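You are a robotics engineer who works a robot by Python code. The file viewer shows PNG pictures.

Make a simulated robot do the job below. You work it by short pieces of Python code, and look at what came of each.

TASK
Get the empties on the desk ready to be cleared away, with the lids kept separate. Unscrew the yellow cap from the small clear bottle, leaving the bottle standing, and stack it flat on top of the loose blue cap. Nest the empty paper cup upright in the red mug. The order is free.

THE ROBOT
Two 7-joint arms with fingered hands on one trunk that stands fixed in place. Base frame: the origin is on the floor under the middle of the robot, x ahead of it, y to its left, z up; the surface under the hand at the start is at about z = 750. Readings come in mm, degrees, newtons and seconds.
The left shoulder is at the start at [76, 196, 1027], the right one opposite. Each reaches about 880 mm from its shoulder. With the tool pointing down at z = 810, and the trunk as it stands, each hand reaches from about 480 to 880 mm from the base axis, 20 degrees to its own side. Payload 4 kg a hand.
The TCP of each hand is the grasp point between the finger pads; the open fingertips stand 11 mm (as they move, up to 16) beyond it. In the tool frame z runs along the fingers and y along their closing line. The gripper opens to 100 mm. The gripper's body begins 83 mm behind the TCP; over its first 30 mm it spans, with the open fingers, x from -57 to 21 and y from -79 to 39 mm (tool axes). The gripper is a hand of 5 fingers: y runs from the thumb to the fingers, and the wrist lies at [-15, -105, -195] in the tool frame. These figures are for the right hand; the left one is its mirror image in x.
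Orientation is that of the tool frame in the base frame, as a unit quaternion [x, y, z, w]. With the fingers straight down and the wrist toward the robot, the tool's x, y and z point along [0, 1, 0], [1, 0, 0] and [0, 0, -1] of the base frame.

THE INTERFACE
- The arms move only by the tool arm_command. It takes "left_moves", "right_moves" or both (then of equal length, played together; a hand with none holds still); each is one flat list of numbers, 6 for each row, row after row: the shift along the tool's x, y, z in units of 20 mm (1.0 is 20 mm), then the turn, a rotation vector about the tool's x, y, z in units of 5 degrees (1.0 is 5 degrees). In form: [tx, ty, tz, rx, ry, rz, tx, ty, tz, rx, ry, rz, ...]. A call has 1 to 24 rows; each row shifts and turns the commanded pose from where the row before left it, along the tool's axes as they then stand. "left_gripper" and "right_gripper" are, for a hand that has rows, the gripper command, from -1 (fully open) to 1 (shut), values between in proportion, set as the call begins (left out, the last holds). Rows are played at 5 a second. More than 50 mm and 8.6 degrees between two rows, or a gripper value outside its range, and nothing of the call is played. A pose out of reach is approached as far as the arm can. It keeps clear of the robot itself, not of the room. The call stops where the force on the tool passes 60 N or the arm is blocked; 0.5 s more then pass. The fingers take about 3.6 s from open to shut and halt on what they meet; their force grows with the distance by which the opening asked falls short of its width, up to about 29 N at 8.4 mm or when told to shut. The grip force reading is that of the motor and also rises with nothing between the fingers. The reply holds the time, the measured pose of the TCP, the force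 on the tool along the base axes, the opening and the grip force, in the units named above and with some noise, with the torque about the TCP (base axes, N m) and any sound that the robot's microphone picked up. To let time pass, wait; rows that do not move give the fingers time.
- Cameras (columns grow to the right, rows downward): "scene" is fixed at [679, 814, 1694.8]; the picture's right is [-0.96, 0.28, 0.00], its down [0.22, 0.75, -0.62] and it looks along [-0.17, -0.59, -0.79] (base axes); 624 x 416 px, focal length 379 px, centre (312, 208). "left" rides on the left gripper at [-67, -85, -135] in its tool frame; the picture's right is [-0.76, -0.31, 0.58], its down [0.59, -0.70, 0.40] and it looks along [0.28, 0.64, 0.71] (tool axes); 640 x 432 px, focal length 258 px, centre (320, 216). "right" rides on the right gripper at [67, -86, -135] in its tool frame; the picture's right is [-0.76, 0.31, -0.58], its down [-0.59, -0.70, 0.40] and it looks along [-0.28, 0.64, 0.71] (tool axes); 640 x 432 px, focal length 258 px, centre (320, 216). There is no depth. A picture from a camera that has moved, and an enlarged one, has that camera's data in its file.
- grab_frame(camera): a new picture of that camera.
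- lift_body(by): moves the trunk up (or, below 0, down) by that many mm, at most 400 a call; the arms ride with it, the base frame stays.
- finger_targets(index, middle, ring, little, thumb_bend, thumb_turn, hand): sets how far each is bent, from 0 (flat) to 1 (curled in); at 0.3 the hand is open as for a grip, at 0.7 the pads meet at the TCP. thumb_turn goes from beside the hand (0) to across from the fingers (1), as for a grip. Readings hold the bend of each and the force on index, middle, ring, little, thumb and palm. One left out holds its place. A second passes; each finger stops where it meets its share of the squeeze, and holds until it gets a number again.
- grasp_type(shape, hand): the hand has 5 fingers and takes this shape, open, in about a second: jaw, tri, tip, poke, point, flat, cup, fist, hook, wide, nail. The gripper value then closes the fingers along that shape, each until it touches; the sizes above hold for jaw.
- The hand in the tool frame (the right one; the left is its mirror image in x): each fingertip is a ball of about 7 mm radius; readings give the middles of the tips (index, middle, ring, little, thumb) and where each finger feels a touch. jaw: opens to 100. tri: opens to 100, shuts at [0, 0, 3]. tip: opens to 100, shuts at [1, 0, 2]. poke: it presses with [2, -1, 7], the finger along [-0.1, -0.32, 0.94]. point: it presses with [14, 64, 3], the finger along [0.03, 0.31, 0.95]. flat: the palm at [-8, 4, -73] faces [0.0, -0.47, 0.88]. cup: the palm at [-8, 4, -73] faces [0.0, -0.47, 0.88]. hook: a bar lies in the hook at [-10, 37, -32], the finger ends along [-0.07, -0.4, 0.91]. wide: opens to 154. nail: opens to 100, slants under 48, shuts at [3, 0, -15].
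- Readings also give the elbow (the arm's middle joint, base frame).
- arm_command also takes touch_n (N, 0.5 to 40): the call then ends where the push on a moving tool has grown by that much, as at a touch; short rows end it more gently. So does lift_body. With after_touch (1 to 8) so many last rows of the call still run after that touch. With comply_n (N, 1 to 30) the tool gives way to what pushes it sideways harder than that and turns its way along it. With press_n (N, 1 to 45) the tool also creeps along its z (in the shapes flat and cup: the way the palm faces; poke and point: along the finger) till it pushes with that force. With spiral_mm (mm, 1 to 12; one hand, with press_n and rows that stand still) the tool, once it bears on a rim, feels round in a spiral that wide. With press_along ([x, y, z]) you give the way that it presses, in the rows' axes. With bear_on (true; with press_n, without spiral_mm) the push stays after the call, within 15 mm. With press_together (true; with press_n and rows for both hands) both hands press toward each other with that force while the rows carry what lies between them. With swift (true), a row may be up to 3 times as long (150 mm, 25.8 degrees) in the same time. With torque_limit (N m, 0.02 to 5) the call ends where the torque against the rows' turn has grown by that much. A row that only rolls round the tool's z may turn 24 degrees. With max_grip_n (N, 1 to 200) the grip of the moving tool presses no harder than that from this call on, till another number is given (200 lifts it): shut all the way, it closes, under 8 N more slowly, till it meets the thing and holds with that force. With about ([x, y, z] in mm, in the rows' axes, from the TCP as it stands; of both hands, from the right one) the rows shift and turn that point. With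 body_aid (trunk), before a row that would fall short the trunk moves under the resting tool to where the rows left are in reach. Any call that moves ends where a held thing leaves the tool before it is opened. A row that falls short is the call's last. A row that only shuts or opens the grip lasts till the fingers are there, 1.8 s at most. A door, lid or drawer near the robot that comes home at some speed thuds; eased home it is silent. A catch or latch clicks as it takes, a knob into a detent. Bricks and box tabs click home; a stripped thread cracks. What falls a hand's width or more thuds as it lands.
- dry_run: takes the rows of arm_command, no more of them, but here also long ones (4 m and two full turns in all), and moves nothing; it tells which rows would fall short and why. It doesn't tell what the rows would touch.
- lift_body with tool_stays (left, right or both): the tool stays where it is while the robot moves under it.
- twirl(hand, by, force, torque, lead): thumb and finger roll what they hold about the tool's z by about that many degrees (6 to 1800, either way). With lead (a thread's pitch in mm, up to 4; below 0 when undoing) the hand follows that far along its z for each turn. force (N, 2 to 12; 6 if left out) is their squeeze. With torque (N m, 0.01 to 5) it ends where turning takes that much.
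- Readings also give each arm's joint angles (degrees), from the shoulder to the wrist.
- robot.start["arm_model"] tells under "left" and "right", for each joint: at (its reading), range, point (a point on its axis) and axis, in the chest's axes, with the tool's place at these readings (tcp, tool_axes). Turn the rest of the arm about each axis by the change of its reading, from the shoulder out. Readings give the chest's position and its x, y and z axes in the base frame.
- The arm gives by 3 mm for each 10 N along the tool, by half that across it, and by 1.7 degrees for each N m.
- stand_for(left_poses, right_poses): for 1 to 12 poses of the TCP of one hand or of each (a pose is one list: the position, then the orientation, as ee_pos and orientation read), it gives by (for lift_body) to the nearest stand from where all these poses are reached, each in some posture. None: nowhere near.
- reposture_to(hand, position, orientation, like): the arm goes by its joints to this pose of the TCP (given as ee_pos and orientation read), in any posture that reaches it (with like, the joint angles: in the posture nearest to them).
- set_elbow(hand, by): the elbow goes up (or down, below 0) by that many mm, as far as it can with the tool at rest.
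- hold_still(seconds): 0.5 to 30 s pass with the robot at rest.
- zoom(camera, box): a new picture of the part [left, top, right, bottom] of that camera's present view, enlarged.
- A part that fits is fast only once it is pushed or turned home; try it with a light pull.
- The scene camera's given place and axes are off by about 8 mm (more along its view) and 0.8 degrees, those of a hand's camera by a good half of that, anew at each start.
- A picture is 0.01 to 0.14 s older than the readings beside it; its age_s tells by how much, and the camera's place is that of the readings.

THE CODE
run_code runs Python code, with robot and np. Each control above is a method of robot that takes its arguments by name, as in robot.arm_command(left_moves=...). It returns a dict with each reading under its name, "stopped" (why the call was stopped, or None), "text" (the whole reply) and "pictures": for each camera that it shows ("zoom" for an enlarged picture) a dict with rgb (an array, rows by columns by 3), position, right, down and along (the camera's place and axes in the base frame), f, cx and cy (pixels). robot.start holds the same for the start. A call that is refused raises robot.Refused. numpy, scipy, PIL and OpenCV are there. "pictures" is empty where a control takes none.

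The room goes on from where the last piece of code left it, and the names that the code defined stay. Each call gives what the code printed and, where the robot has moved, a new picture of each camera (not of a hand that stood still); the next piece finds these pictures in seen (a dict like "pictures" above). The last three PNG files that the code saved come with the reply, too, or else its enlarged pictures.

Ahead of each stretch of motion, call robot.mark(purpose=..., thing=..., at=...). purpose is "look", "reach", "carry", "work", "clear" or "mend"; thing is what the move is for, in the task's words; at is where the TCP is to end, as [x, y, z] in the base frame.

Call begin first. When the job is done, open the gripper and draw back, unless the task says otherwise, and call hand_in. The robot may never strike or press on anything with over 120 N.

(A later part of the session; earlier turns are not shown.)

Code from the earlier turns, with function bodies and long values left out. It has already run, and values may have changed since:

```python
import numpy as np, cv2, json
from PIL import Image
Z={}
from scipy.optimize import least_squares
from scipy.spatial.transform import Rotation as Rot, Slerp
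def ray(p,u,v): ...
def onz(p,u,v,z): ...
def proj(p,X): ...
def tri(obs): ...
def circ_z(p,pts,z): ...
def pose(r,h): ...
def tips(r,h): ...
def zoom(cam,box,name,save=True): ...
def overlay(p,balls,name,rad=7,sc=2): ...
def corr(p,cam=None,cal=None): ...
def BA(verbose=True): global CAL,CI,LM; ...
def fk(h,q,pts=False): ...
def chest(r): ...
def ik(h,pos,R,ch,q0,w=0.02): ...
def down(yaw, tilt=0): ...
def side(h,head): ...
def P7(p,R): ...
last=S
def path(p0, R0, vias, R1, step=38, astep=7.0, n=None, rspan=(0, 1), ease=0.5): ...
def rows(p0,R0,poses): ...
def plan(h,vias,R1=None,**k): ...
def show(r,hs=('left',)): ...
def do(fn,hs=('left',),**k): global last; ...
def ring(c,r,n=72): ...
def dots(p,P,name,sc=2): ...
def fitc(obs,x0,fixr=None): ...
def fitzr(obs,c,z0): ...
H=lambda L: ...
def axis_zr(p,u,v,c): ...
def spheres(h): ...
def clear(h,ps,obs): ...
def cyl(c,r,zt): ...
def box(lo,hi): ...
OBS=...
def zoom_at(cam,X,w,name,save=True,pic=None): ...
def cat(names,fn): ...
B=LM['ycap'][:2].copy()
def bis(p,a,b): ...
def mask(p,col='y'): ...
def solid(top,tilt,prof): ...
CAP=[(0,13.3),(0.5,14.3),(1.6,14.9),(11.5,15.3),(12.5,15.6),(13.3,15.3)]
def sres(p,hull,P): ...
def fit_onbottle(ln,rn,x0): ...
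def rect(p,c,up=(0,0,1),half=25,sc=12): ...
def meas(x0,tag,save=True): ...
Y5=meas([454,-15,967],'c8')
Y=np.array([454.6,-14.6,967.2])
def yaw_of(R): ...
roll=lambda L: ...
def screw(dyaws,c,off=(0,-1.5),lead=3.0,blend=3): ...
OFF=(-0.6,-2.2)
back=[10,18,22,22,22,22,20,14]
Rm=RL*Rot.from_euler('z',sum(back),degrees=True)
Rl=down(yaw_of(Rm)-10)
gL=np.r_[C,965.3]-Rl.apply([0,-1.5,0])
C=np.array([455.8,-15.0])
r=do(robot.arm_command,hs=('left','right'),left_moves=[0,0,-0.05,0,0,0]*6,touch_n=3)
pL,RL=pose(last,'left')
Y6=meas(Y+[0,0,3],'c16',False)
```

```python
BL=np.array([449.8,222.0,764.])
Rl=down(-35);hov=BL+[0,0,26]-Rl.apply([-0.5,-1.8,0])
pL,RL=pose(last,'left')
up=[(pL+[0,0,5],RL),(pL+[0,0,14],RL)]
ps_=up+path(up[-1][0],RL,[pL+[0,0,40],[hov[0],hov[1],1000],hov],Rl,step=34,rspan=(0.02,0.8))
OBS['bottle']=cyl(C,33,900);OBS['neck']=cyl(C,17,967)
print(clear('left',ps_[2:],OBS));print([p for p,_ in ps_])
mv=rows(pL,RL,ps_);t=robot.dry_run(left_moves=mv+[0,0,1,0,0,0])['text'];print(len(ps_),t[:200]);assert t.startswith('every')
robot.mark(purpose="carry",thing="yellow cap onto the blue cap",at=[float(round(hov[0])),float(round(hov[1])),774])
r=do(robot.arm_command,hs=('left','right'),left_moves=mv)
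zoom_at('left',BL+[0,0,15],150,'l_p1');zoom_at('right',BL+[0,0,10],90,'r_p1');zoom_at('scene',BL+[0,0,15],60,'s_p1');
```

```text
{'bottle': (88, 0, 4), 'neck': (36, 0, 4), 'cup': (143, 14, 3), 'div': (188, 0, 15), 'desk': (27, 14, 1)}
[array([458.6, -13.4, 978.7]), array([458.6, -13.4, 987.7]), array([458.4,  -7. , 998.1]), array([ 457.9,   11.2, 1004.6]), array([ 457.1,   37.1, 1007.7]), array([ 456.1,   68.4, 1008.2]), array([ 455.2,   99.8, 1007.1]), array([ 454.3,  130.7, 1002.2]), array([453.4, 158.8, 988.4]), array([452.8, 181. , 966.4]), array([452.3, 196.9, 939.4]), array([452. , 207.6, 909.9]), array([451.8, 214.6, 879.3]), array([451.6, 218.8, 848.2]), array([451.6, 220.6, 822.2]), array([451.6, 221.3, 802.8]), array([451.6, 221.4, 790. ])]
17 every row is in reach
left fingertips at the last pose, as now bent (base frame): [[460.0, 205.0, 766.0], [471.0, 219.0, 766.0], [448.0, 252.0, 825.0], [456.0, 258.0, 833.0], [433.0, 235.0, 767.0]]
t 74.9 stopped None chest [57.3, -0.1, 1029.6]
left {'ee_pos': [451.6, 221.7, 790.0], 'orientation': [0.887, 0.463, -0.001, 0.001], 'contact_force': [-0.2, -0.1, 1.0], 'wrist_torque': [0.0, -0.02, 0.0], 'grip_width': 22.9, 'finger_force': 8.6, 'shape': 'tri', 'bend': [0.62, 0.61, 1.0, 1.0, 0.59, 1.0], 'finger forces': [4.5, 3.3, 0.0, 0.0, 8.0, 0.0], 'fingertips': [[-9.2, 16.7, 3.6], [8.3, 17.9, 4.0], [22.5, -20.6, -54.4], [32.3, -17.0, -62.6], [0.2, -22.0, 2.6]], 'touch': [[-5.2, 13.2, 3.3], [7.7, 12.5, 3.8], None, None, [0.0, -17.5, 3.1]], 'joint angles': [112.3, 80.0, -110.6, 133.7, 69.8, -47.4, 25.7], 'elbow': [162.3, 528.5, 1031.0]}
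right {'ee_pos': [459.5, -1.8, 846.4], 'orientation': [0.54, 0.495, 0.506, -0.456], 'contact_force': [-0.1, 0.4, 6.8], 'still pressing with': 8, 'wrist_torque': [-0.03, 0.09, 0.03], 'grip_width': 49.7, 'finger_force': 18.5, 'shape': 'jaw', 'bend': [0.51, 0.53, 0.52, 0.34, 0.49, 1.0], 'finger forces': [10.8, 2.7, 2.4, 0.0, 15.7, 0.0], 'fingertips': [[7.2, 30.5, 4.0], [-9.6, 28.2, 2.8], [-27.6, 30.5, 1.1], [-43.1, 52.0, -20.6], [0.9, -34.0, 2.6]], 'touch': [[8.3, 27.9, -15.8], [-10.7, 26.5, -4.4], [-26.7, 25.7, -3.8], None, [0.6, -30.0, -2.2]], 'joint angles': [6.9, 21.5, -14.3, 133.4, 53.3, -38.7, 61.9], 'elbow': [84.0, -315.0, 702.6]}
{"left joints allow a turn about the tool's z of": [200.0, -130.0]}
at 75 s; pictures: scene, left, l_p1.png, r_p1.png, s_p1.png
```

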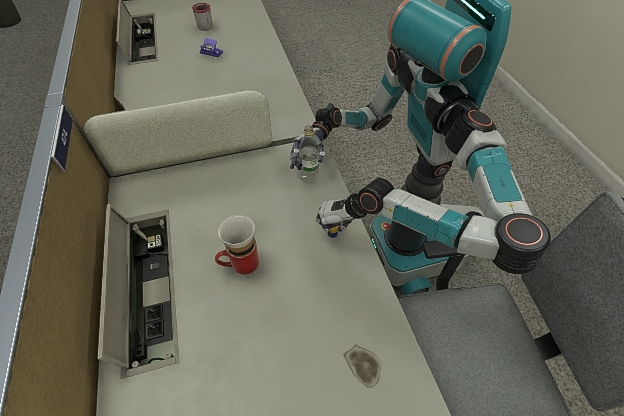

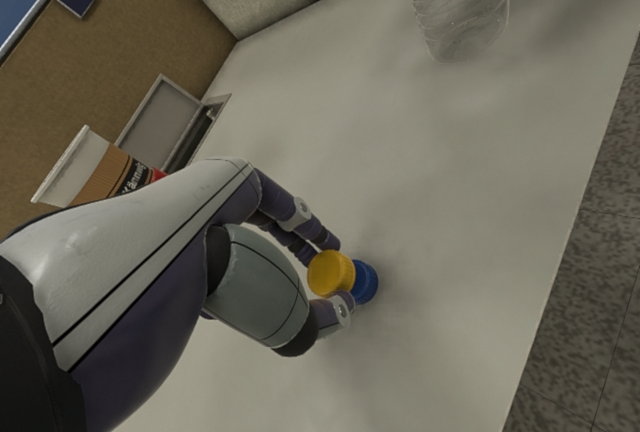

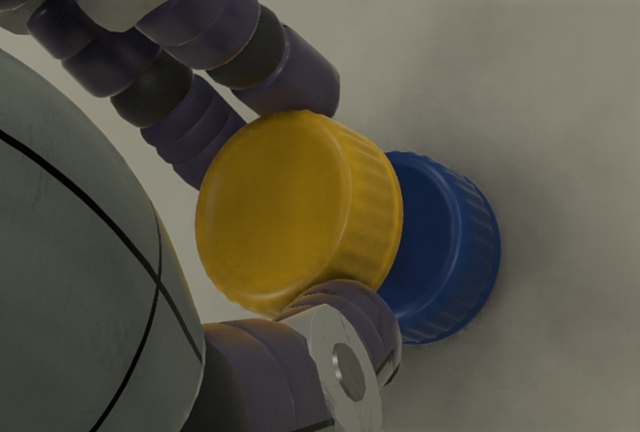

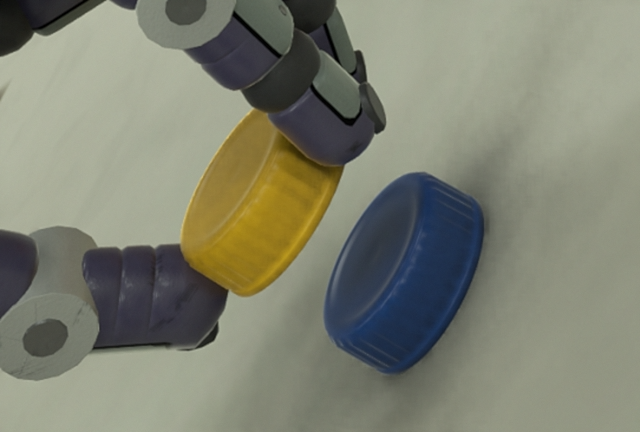

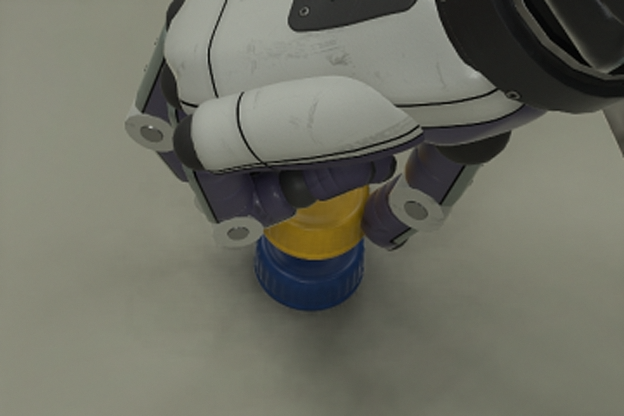

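```python
def edgepts(n,col,keep):
    p=Z[n];hsv=cv2.cvtColor(np.ascontiguousarray(p['rgb']).astype(np.uint8),cv2.COLOR_RGB2HSV)
    m=((hsv[...,0]>=14)&(hsv[...,0]<=28)&(hsv[...,1]>135)&(hsv[...,2]>45)) if col=='y' else ((hsv[...,0]>=98)&(hsv[...,0]<=117)&(hsv[...,1]>90))
    m=cv2.morphologyEx(m.astype(np.uint8),cv2.MORPH_OPEN,np.ones((5,5),np.uint8))
    c=max(cv2.findContours(m,cv2.RETR_EXTERNAL,cv2.CHAIN_APPROX_NONE)[0],key=len)[:,0]+0.5
    return np.array([q for q in c[::5] if keep(*q)])
from scipy.spatial import ConvexHull
def hres(p,pts,P):
    eq=ConvexHull(proj(p,P)).equations;d=(P.mean(0)-p['position'])@p['along']
    return (pts@eq[:,:2].T+eq[:,2]).max(1)*d/p['f']
def fitcap(obs,x0,tilt=True):
    def f(x): 
        P=solid(x[:3],x[3:5],CAP);return np.concatenate([hres(corr(Z[n]),pts,P) for n,pts in obs]+[x[3:5]*(1 if tilt else 1000)])
    r=least_squares(f,[*x0,0,0],loss='soft_l1',f_scale=0.3,x_scale=[1,1,1,.03,.03]);return r.x,np.sqrt(np.mean(r.fun**2))
oy=[('l_p1',edgepts('l_p1','y',lambda u,v:(u<235 and v>160) or (u>350 and v<280))),('r_p1',edgepts('r_p1','y',lambda u,v:(u<245 and v<240) or (u>235 and v>180))),('s_p1',edgepts('s_p1','y',lambda u,v:v>242))]
ob=[('l_p1',edgepts('l_p1','b',lambda u,v:u>412)),('r_p1',edgepts('r_p1','b',lambda u,v:True)),('s_p1',edgepts('s_p1','b',lambda u,v:v>268))]
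fy,ey=fitcap(oy,[450,222,793]);fb,eb=fitcap(ob,BL);fy0,ey0=fitcap(oy,[450,222,793],False);fb0,eb0=fitcap(ob,BL,False)
for a,b in [(fy,ey),(fb,eb),(fy0,ey0),(fb0,eb0)]: print(np.round(a,3).tolist(),round(b,2))
dots(Z['l_p1'],np.vstack([solid(fy0[:3],(0,0),[CAP[0],CAP[-1]]),solid(fb0[:3],(0,0),[CAP[0],CAP[-1]])]),'o1')
dots(Z['r_p1'],np.vstack([solid(fy0[:3],(0,0),[CAP[0],CAP[-1]]),solid(fb0[:3],(0,0),[CAP[0],CAP[-1]])]),'o2')
```

```text
[449.984, 223.922, 792.761, 0.038, 0.041] 0.23
[450.002, 222.911, 759.115, 0.086, 0.433] 2.09
[449.731, 223.618, 792.732, 0.0, 0.0] 0.39
[449.59, 220.449, 760.729, 0.0, 0.0] 3.37
at 75 s; pictures: o1.png, o2.png
```

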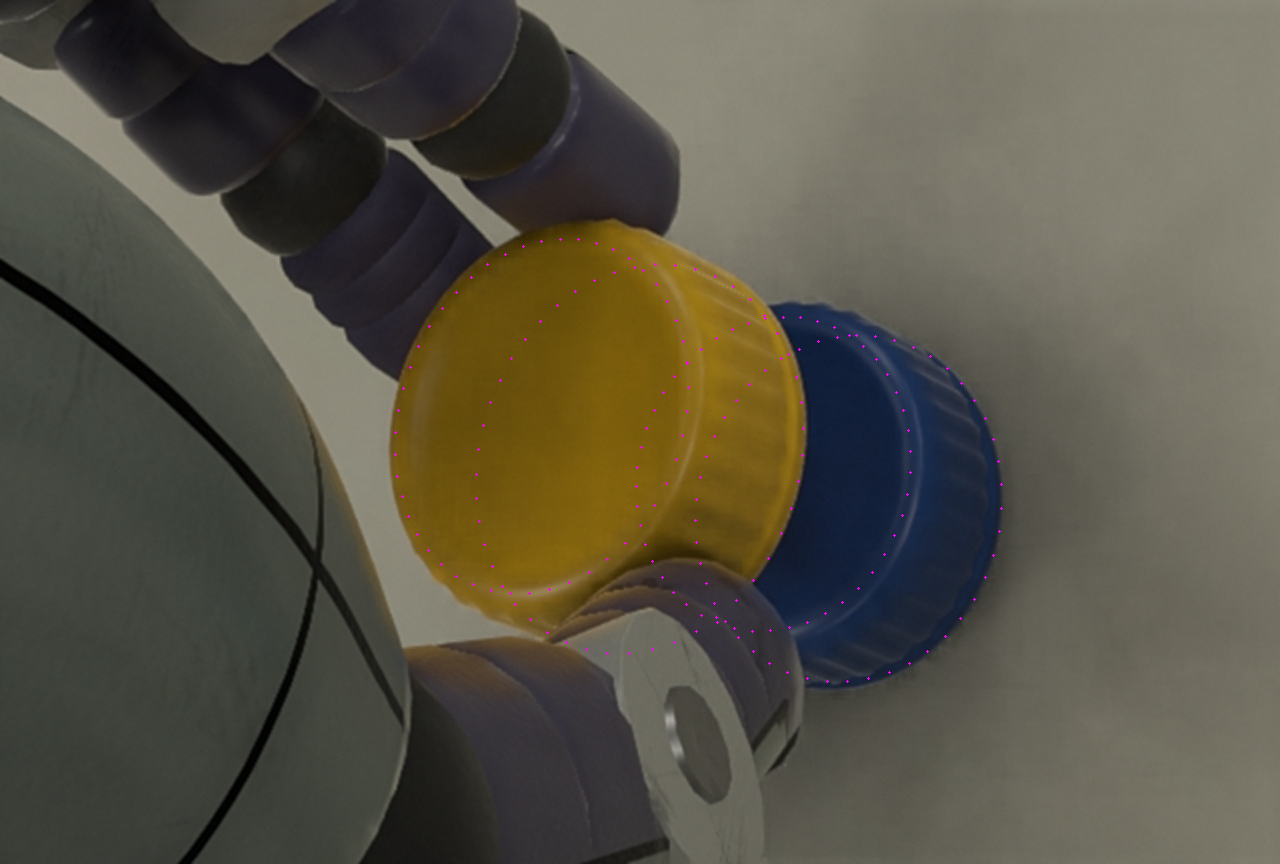

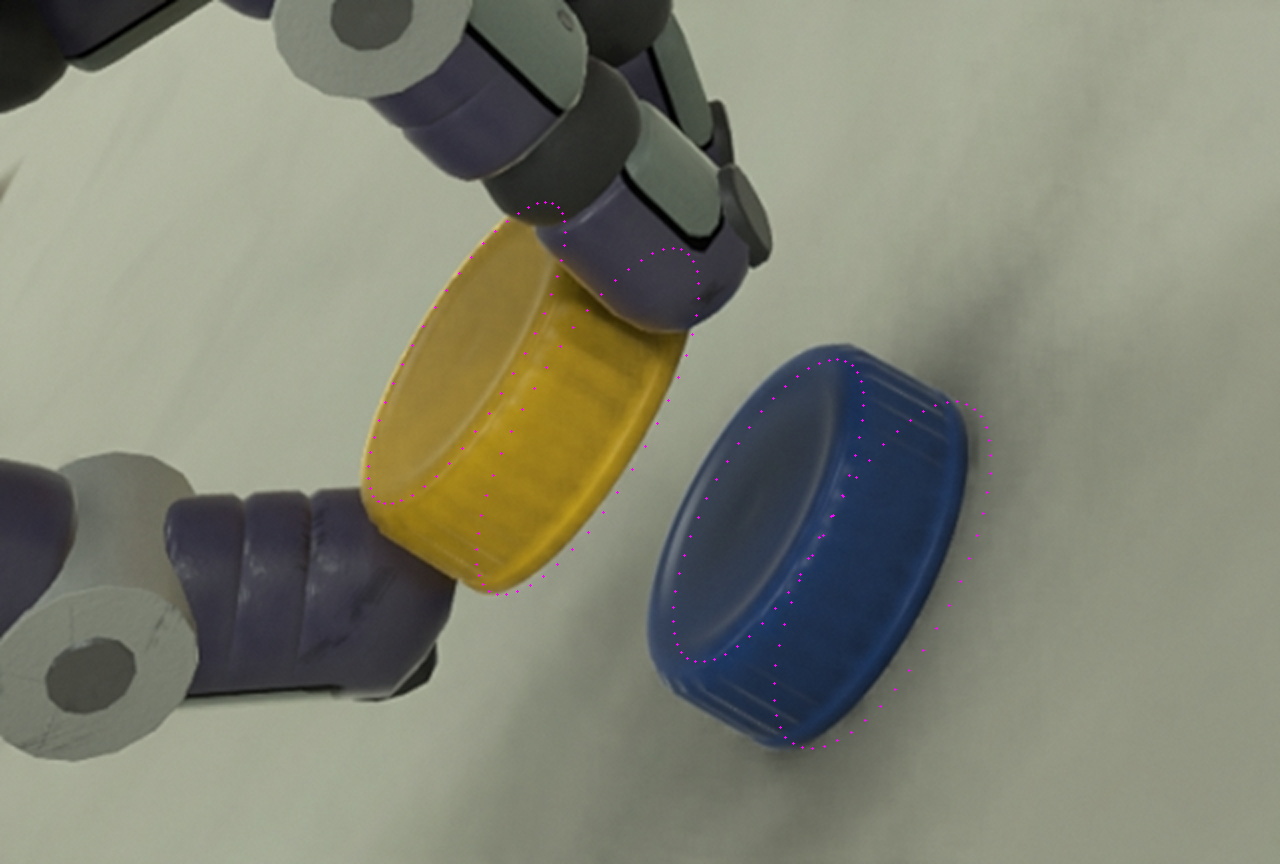

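```python
CAP=[(0,13.3),(0.5,14.3),(1.6,14.9),(10.6,15.2),(11.6,15.4),(12.3,15.0)]
ob[1]=('r_p1',np.array([(649,610),(665,535),(700,465),(745,400),(790,357),(835,344),(900,368),(960,408),(967,460),(945,550),(905,635),(850,705),(790,746),(720,724),(665,685)])/2)
fy,ey=fitcap(oy,[450,222,793]);fb,eb=fitcap(ob,BL);fy0,ey0=fitcap(oy,[450,222,793],False);fb0,eb0=fitcap(ob,BL,False)
for a,b in [(fy,ey),(fb,eb),(fy0,ey0),(fb0,eb0)]: print(np.round(a,3).tolist(),round(b,2))
```

```text
[449.42, 223.803, 792.271, -0.007, 0.0] 0.44
[448.185, 221.045, 760.987, -0.169, -0.009] 1.04
[449.481, 223.806, 792.254, -0.0, -0.0] 0.44
[449.066, 221.177, 761.427, -0.0, -0.0] 1.1
at 75 s; pictures: none, as the robot has not moved
```

```python
for o,x in [(oy,fy0),(ob,fb0)]:
    for n,pts in o:
        e=hres(corr(Z[n]),pts,solid(x[:3],(0,0),CAP));print(n,len(e),round(np.median(e),2),round(e.min(),2),round(e.max(),2))
fy1,e1=fitcap(oy[:2],fy0[:3],False);fb1,e2=fitcap(ob[:2],fb0[:3],False);print(fy1,e1,fb1,e2,fb1-fy1)
```

```text
l_p1 62 0.34 -0.3 0.7
r_p1 53 0.04 -0.52 0.51
s_p1 17 0.8 0.2 1.12
l_p1 58 0.15 -3.39 0.72
r_p1 15 0.78 -0.31 1.26
s_p1 29 0.24 -2.57 0.46
[449.3 223.3 792.6  -0.   -0. ] 0.2771414828571756 [448.5 220.7 762.3  -0.   -0. ] 1.0914828057262183 [ -0.8  -2.6 -30.4   0.    0. ]
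at 75 s; pictures: none, as the robot has not moved
```

```python
pL,RL=pose(last,'left');xy=pL[:2]+[-0.6,-2.4]
zs=[786,781,777,775]+list(np.arange(774,767.5,-1.))
r=do(robot.arm_command,left_moves=rows(pL,RL,[(np.r_[xy,z],RL) for z in zs]),touch_n=2)
zoom_at('left',BL+[0,0,5],150,'l_p2');zoom_at('right',BL,90,'r_p2');zoom_at('scene',BL,60,'s_p2');
```

```text
t 77.3 stopped stopped in row 10 (left hand): the force on the tool changed by as much as was asked; the commanded pose now lies on the row's line, as far along as the tool got chest [57.2, -0.1, 1029.6]
left {'ee_pos': [451.4, 219.7, 772.5], 'orientation': [0.887, 0.463, -0.001, 0.001], 'contact_force': [-0.3, 0.0, 1.7], 'wrist_torque': [0.0, -0.03, -0.03], 'grip_width': 23.6, 'finger_force': 9.4, 'shape': 'tri', 'bend': [0.63, 0.62, 1.0, 1.0, 0.59, 1.0], 'finger forces': [4.6, 3.8, 0.0, 0.1, 8.3, 0.0], 'fingertips': [[-9.2, 16.7, 3.6], [9.4, 16.9, 4.0], [22.5, -20.6, -54.4], [32.3, -17.0, -62.6], [0.2, -22.0, 2.6]], 'touch': [[-6.0, 13.3, 2.8], [6.5, 12.7, 4.1], None, None, [0.1, -17.2, 2.4]], 'joint angles': [109.7, 79.2, -111.4, 133.4, 66.0, -45.5, 27.6], 'elbow': [165.6, 524.2, 1029.4]}
{"left joints allow a turn about the tool's z of": [200.0, -130.0], 'stopped in row 10 (left hand)': "the force on the tool changed by as much as was asked; the commanded pose now lies on the row's line, as far along as the tool got"}
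at 77 s; pictures: scene, left, l_p2.png, r_p2.png, s_p2.png
```

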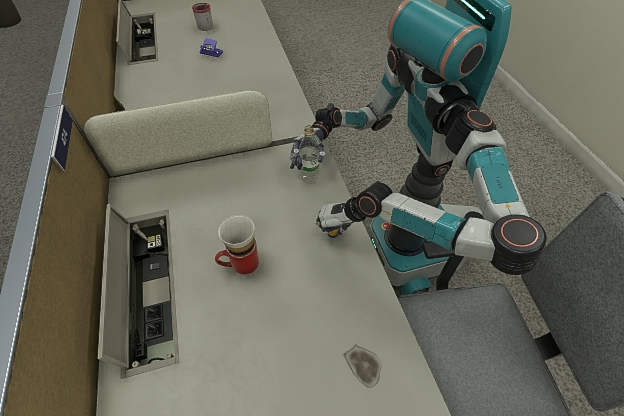

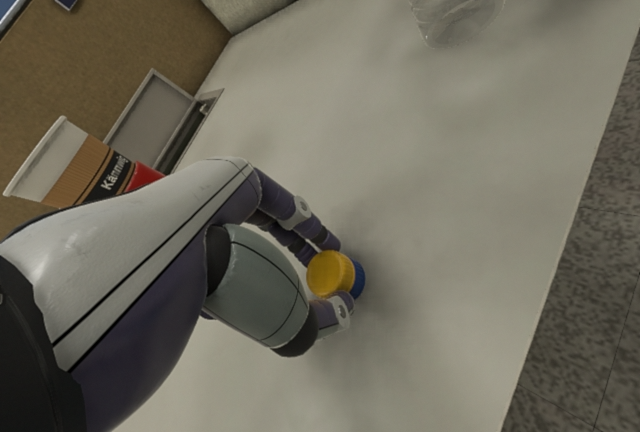

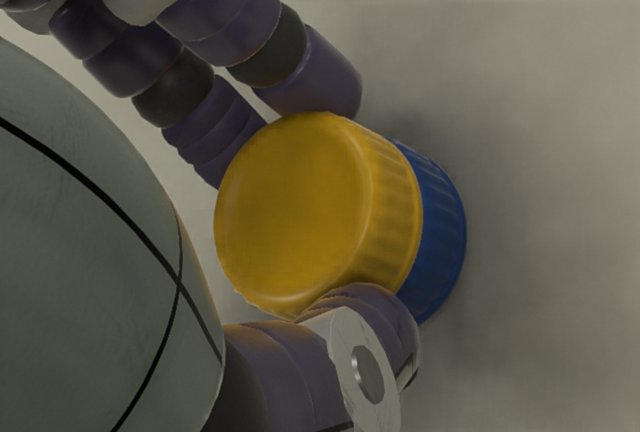

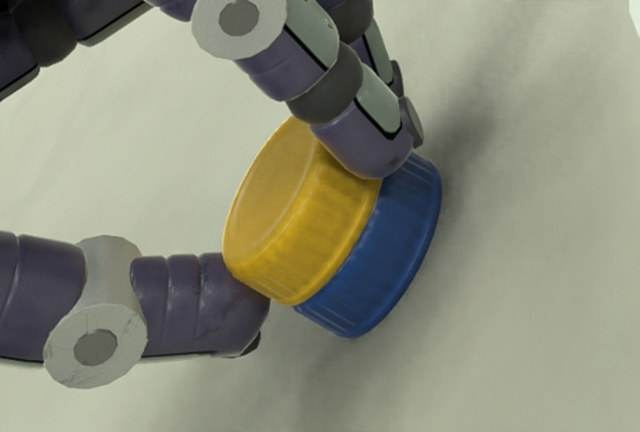

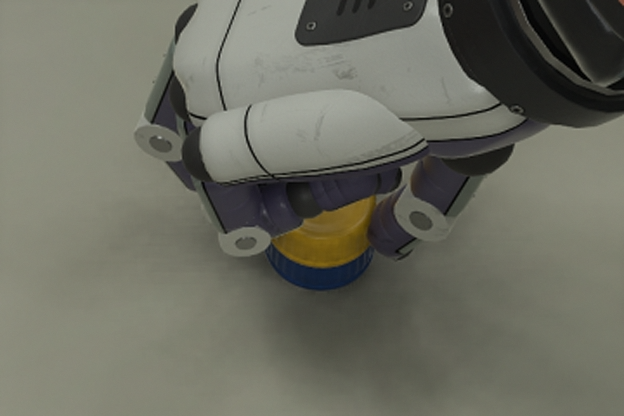

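```python
robot.mark(purpose="clear",thing="yellow cap and small clear bottle",at=[440,245,930])
r=do(robot.arm_command,hs=('left','right'),left_moves=[0]*6,right_moves=[0]*6,left_gripper=-0.3,right_gripper=-1)
zoom_at('left',BL+[0,0,5],150,'l_p3');zoom_at('scene',[*B,870],130,'s_p3');zoom('right',[0,0,640,432],'r_p3');
pL,RL=pose(last,'left');pR,RR=pose(last,'right');print('bottle in right tool',RR.inv().apply(np.r_[C,847]-pR))
zr=RR.apply([0,0,1])
psR=path(pR,RR,[pR-85*zr,pR-125*zr+[-12,0,25]],RR,n=8)
psL=path(pL,RL,[pL+[0,0,90],[445,245,930]],RL,n=8)
print(psR[-1][0],clear('right',psR,OBS),clear('right',psR[-1:],OBS),clear('left',psL,OBS))
mL=rows(pL,RL,psL);mR=rows(pR,RR,psR)
print(robot.dry_run(left_moves=mL,right_moves=mR)['text'][:300])
```

```text
t 79.1 stopped None chest [57.7, -0.1, 1029.5]
left {'ee_pos': [451.8, 219.7, 772.0], 'orientation': [0.887, 0.463, -0.001, 0.001], 'contact_force': [0.1, 0.2, -0.2], 'mean force': [0.08, -0.23, 0.58], 'wrist_torque': [-0.02, -0.04, -0.01], 'grip_width': 65.0, 'finger_force': 0.1, 'shape': 'tri', 'bend': [0.43, 0.44, 0.94, 0.96, 0.45, 0.99], 'finger forces': [0.0, 0.0, 0.0, 0.1, 0.0, 0.0], 'fingertips': [[-8.9, 39.2, 3.4], [8.8, 39.8, 3.7], [24.1, -17.4, -41.0], [33.3, -15.9, -49.5], [-0.3, -41.5, 3.1]], 'joint angles': [109.7, 79.2, -111.4, 133.3, 66.0, -45.5, 27.6], 'elbow': [165.6, 524.2, 1029.4]}
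right {'ee_pos': [458.7, -0.3, 842.4], 'orientation': [0.54, 0.497, 0.504, -0.455], 'contact_force': [0.2, 0.2, 0.9], 'mean force': [0.11, 0.15, 1.96], 'wrist_torque': [0.03, 0.02, 0.0], 'grip_width': 99.3, 'finger_force': 0.1, 'shape': 'jaw', 'bend': [0.3, 0.3, 0.3, 0.3, 0.27, 0.98], 'finger forces': [0.0, 0.0, 0.0, 0.0, 0.1, 0.1], 'fingertips': [[5.5, 54.7, 0.6], [-11.0, 56.7, 4.3], [-27.4, 56.9, 1.1], [-42.7, 53.3, -21.7], [0.3, -58.0, 2.5]], 'joint angles': [6.7, 21.7, -14.4, 133.2, 53.5, -38.4, 61.5], 'elbow': [83.1, -316.7, 704.7]}
{"left joints allow a turn about the tool's z of": [200.0, -130.0], "right joints allow a turn about the tool's z of": [120.0, -20.0]}
bottle in right tool [  3.4  -1.5 -15.2]
[ 435.2 -124.4  877.1] {'bottle': (15, 0, 5), 'neck': (31, 0, 5), 'cup': (274, 0, 1), 'div': (39, 7, 8), 'desk': (38, 0, 14)} {'bottle': (75, 0, 1), 'neck': (91, 0, 1), 'cup': (382, 0, 1), 'div': (39, 0, 8), 'desk': (74, 0, 13)} {'bottle': (157, 0, 9), 'neck': (173, 0, 9), 'cup': (143, 1, 3), 'div': (368, 0, 7), 'desk': (21, 0, 1)}
every row is in reach
left fingertips at the last pose, as now bent (base frame): [[471.0, 214.0, 926.0], [482.0, 229.0, 926.0], [444.0, 274.0, 971.0], [450.0, 280.0, 979.0], [410.0, 268.0, 927.0]]
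right fingertips at the last pose, as now bent (base frame): [[491.0, -129.0, 884.0], [494.0, -126.0,
at 79 s; pictures: scene, right, left, l_p3.png, s_p3.png, r_p3.png
```

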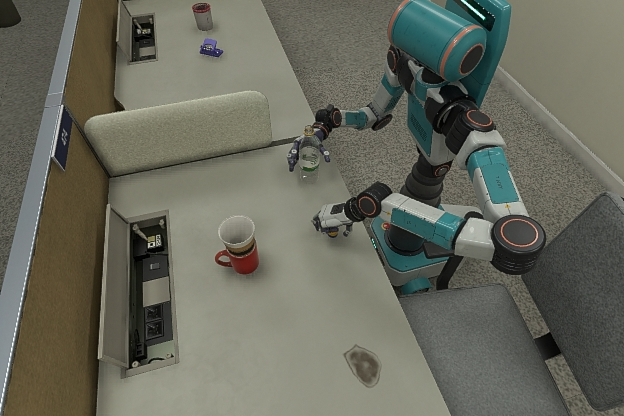

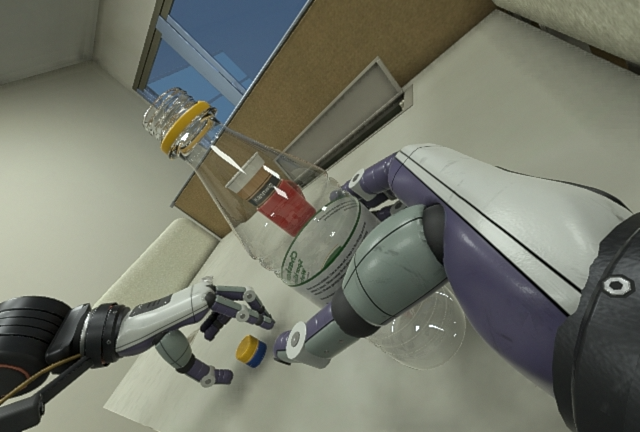

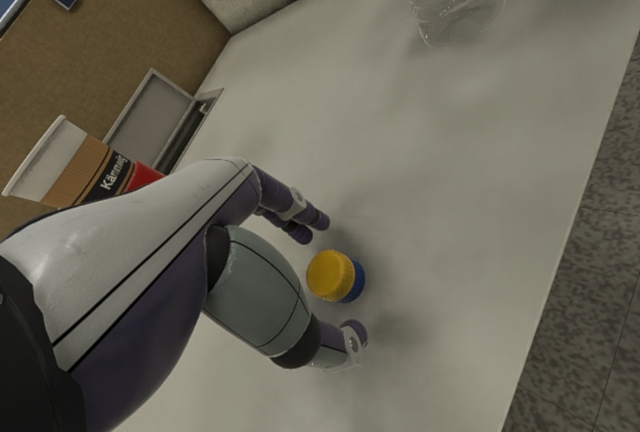

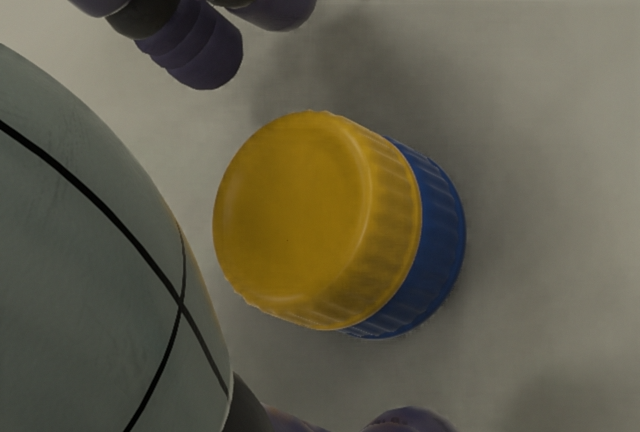

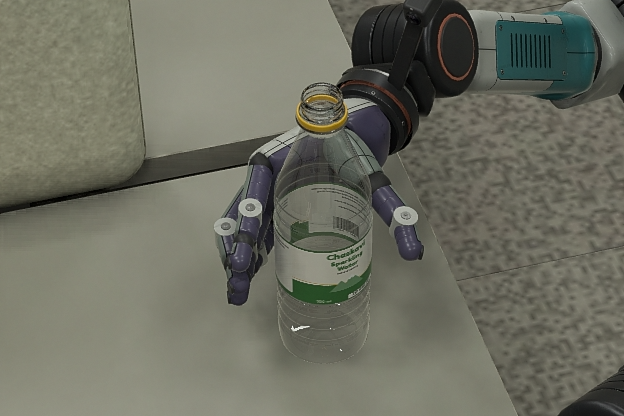

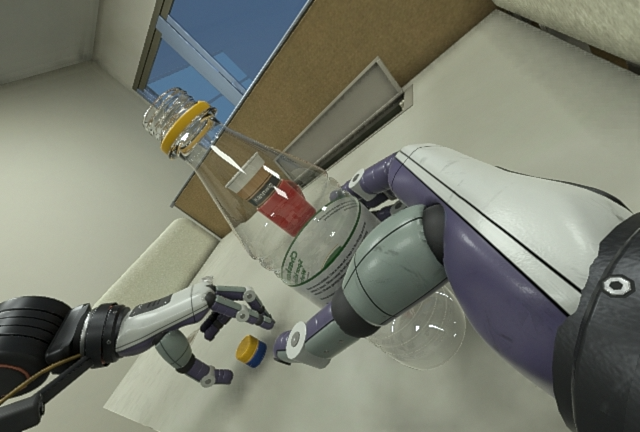

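```python
r=do(robot.arm_command,hs=('left','right'),left_moves=mL,right_moves=mR,left_gripper=-1)
zoom_at('right',BL,70,'r_f1');zoom('scene',[190,105,400,285],'s_f1');zoom_at('left',BL,80,'l_f1');
```

```text
t 81.2 stopped None chest [57.8, -0.1, 1029.5]
left {'ee_pos': [444.4, 244.8, 929.2], 'orientation': [0.887, 0.463, -0.001, 0.001], 'contact_force': [0.1, 0.7, 0.0], 'wrist_torque': [0.01, 0.03, 0.0], 'grip_width': 99.7, 'finger_force': 0.1, 'shape': 'tri', 'bend': [0.3, 0.3, 0.94, 0.96, 0.28, 0.98], 'finger forces': [0.0, 0.1, 0.0, 0.1, 0.1, 0.0], 'fingertips': [[-9.0, 55.1, -0.1], [8.9, 56.8, 3.8], [24.1, -17.4, -41.0], [33.3, -15.9, -49.5], [0.0, -58.0, 2.3]], 'joint angles': [123.5, 83.0, -93.9, 131.1, 95.0, -66.3, 15.7], 'elbow': [144.2, 531.3, 1049.6]}
right {'ee_pos': [436.5, -124.2, 878.6], 'orientation': [0.54, 0.497, 0.504, -0.455], 'contact_force': [0.1, 0.3, 0.1], 'wrist_torque': [0.0, -0.01, 0.0], 'grip_width': 99.9, 'finger_force': 0.1, 'shape': 'jaw', 'bend': [0.3, 0.3, 0.3, 0.3, 0.27, 0.98], 'finger forces': [0.0, 0.0, 0.0, 0.1, 0.0, 0.1], 'fingertips': [[5.5, 54.7, 0.6], [-11.0, 56.7, 4.3], [-27.4, 56.9, 1.1], [-42.7, 53.3, -21.7], [0.3, -58.0, 2.5]], 'joint angles': [-4.8, 42.3, 6.5, 136.6, 86.3, -32.2, 50.9], 'elbow': [34.3, -429.4, 776.4]}
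{"left joints allow a turn about the tool's z of": [190.0, -160.0], "right joints allow a turn about the tool's z of": [170.0, -210.0]}
at 81 s; pictures: scene, right, left, r_f1.png, s_f1.png, l_f1.png
```

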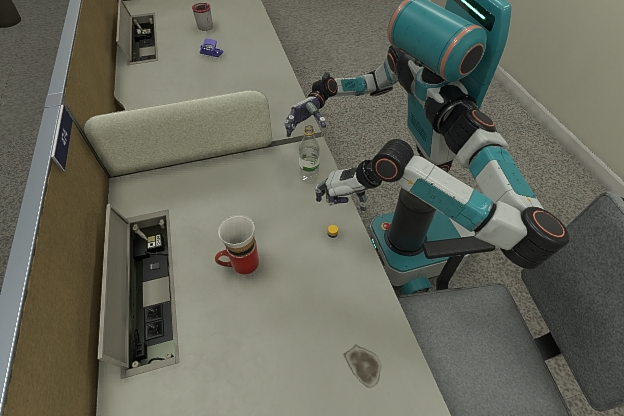

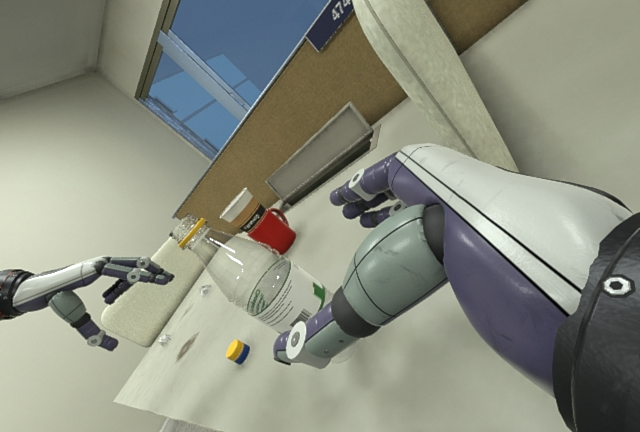

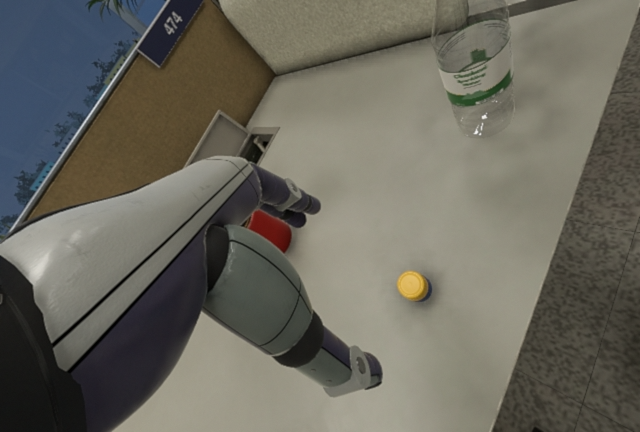

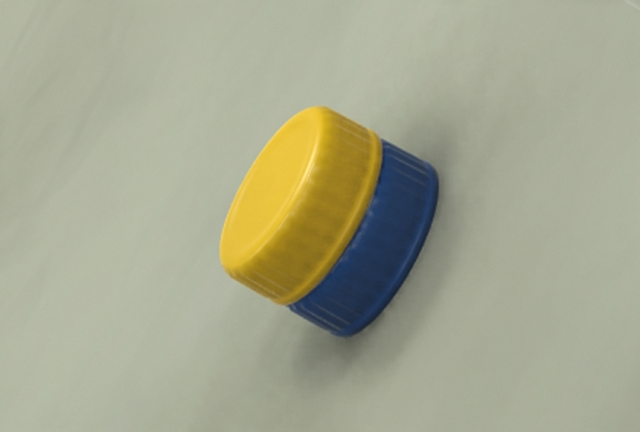

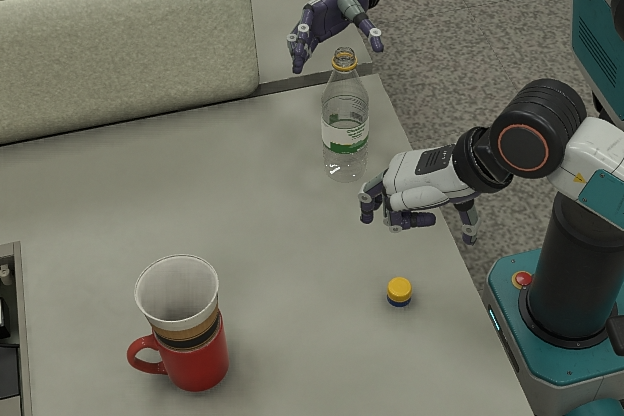

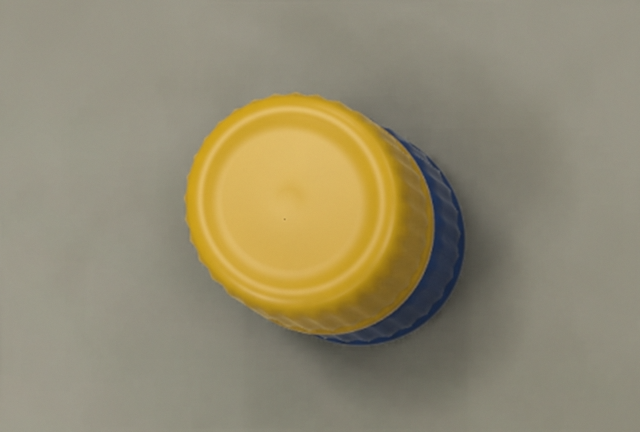

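```python
zoom_at('right',[717,248,835],140,'r_f2',False);zoom('scene',[195,205,300,280],'s_f2')
Image.fromarray(rect(Z['r_f2'],[717,248,835],half=100,sc=4)).save('o1.png')
```

```text
at 81 s; pictures: s_f2.png, o1.png
```

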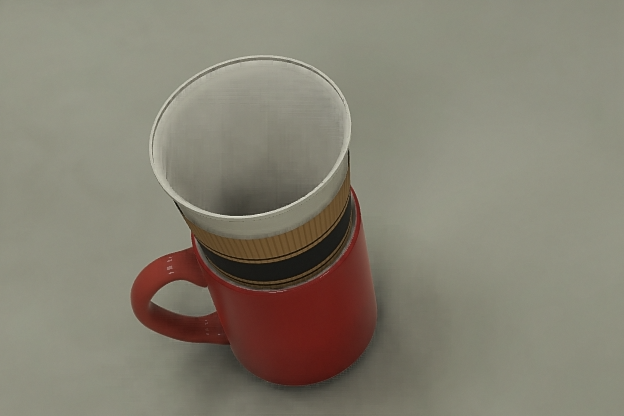

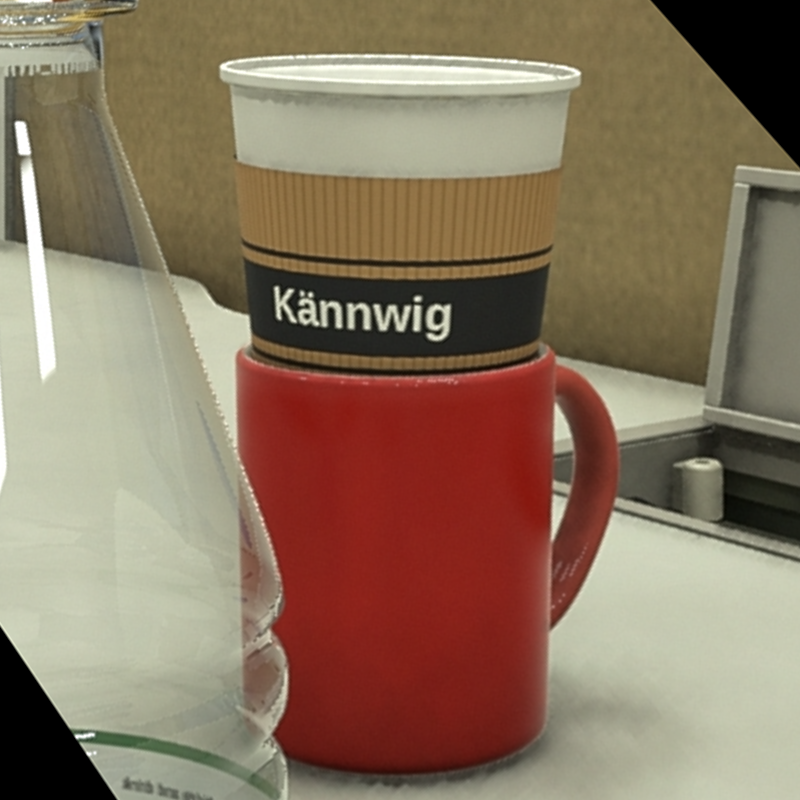

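Request:
hand_in()

```text
Handed in.
```

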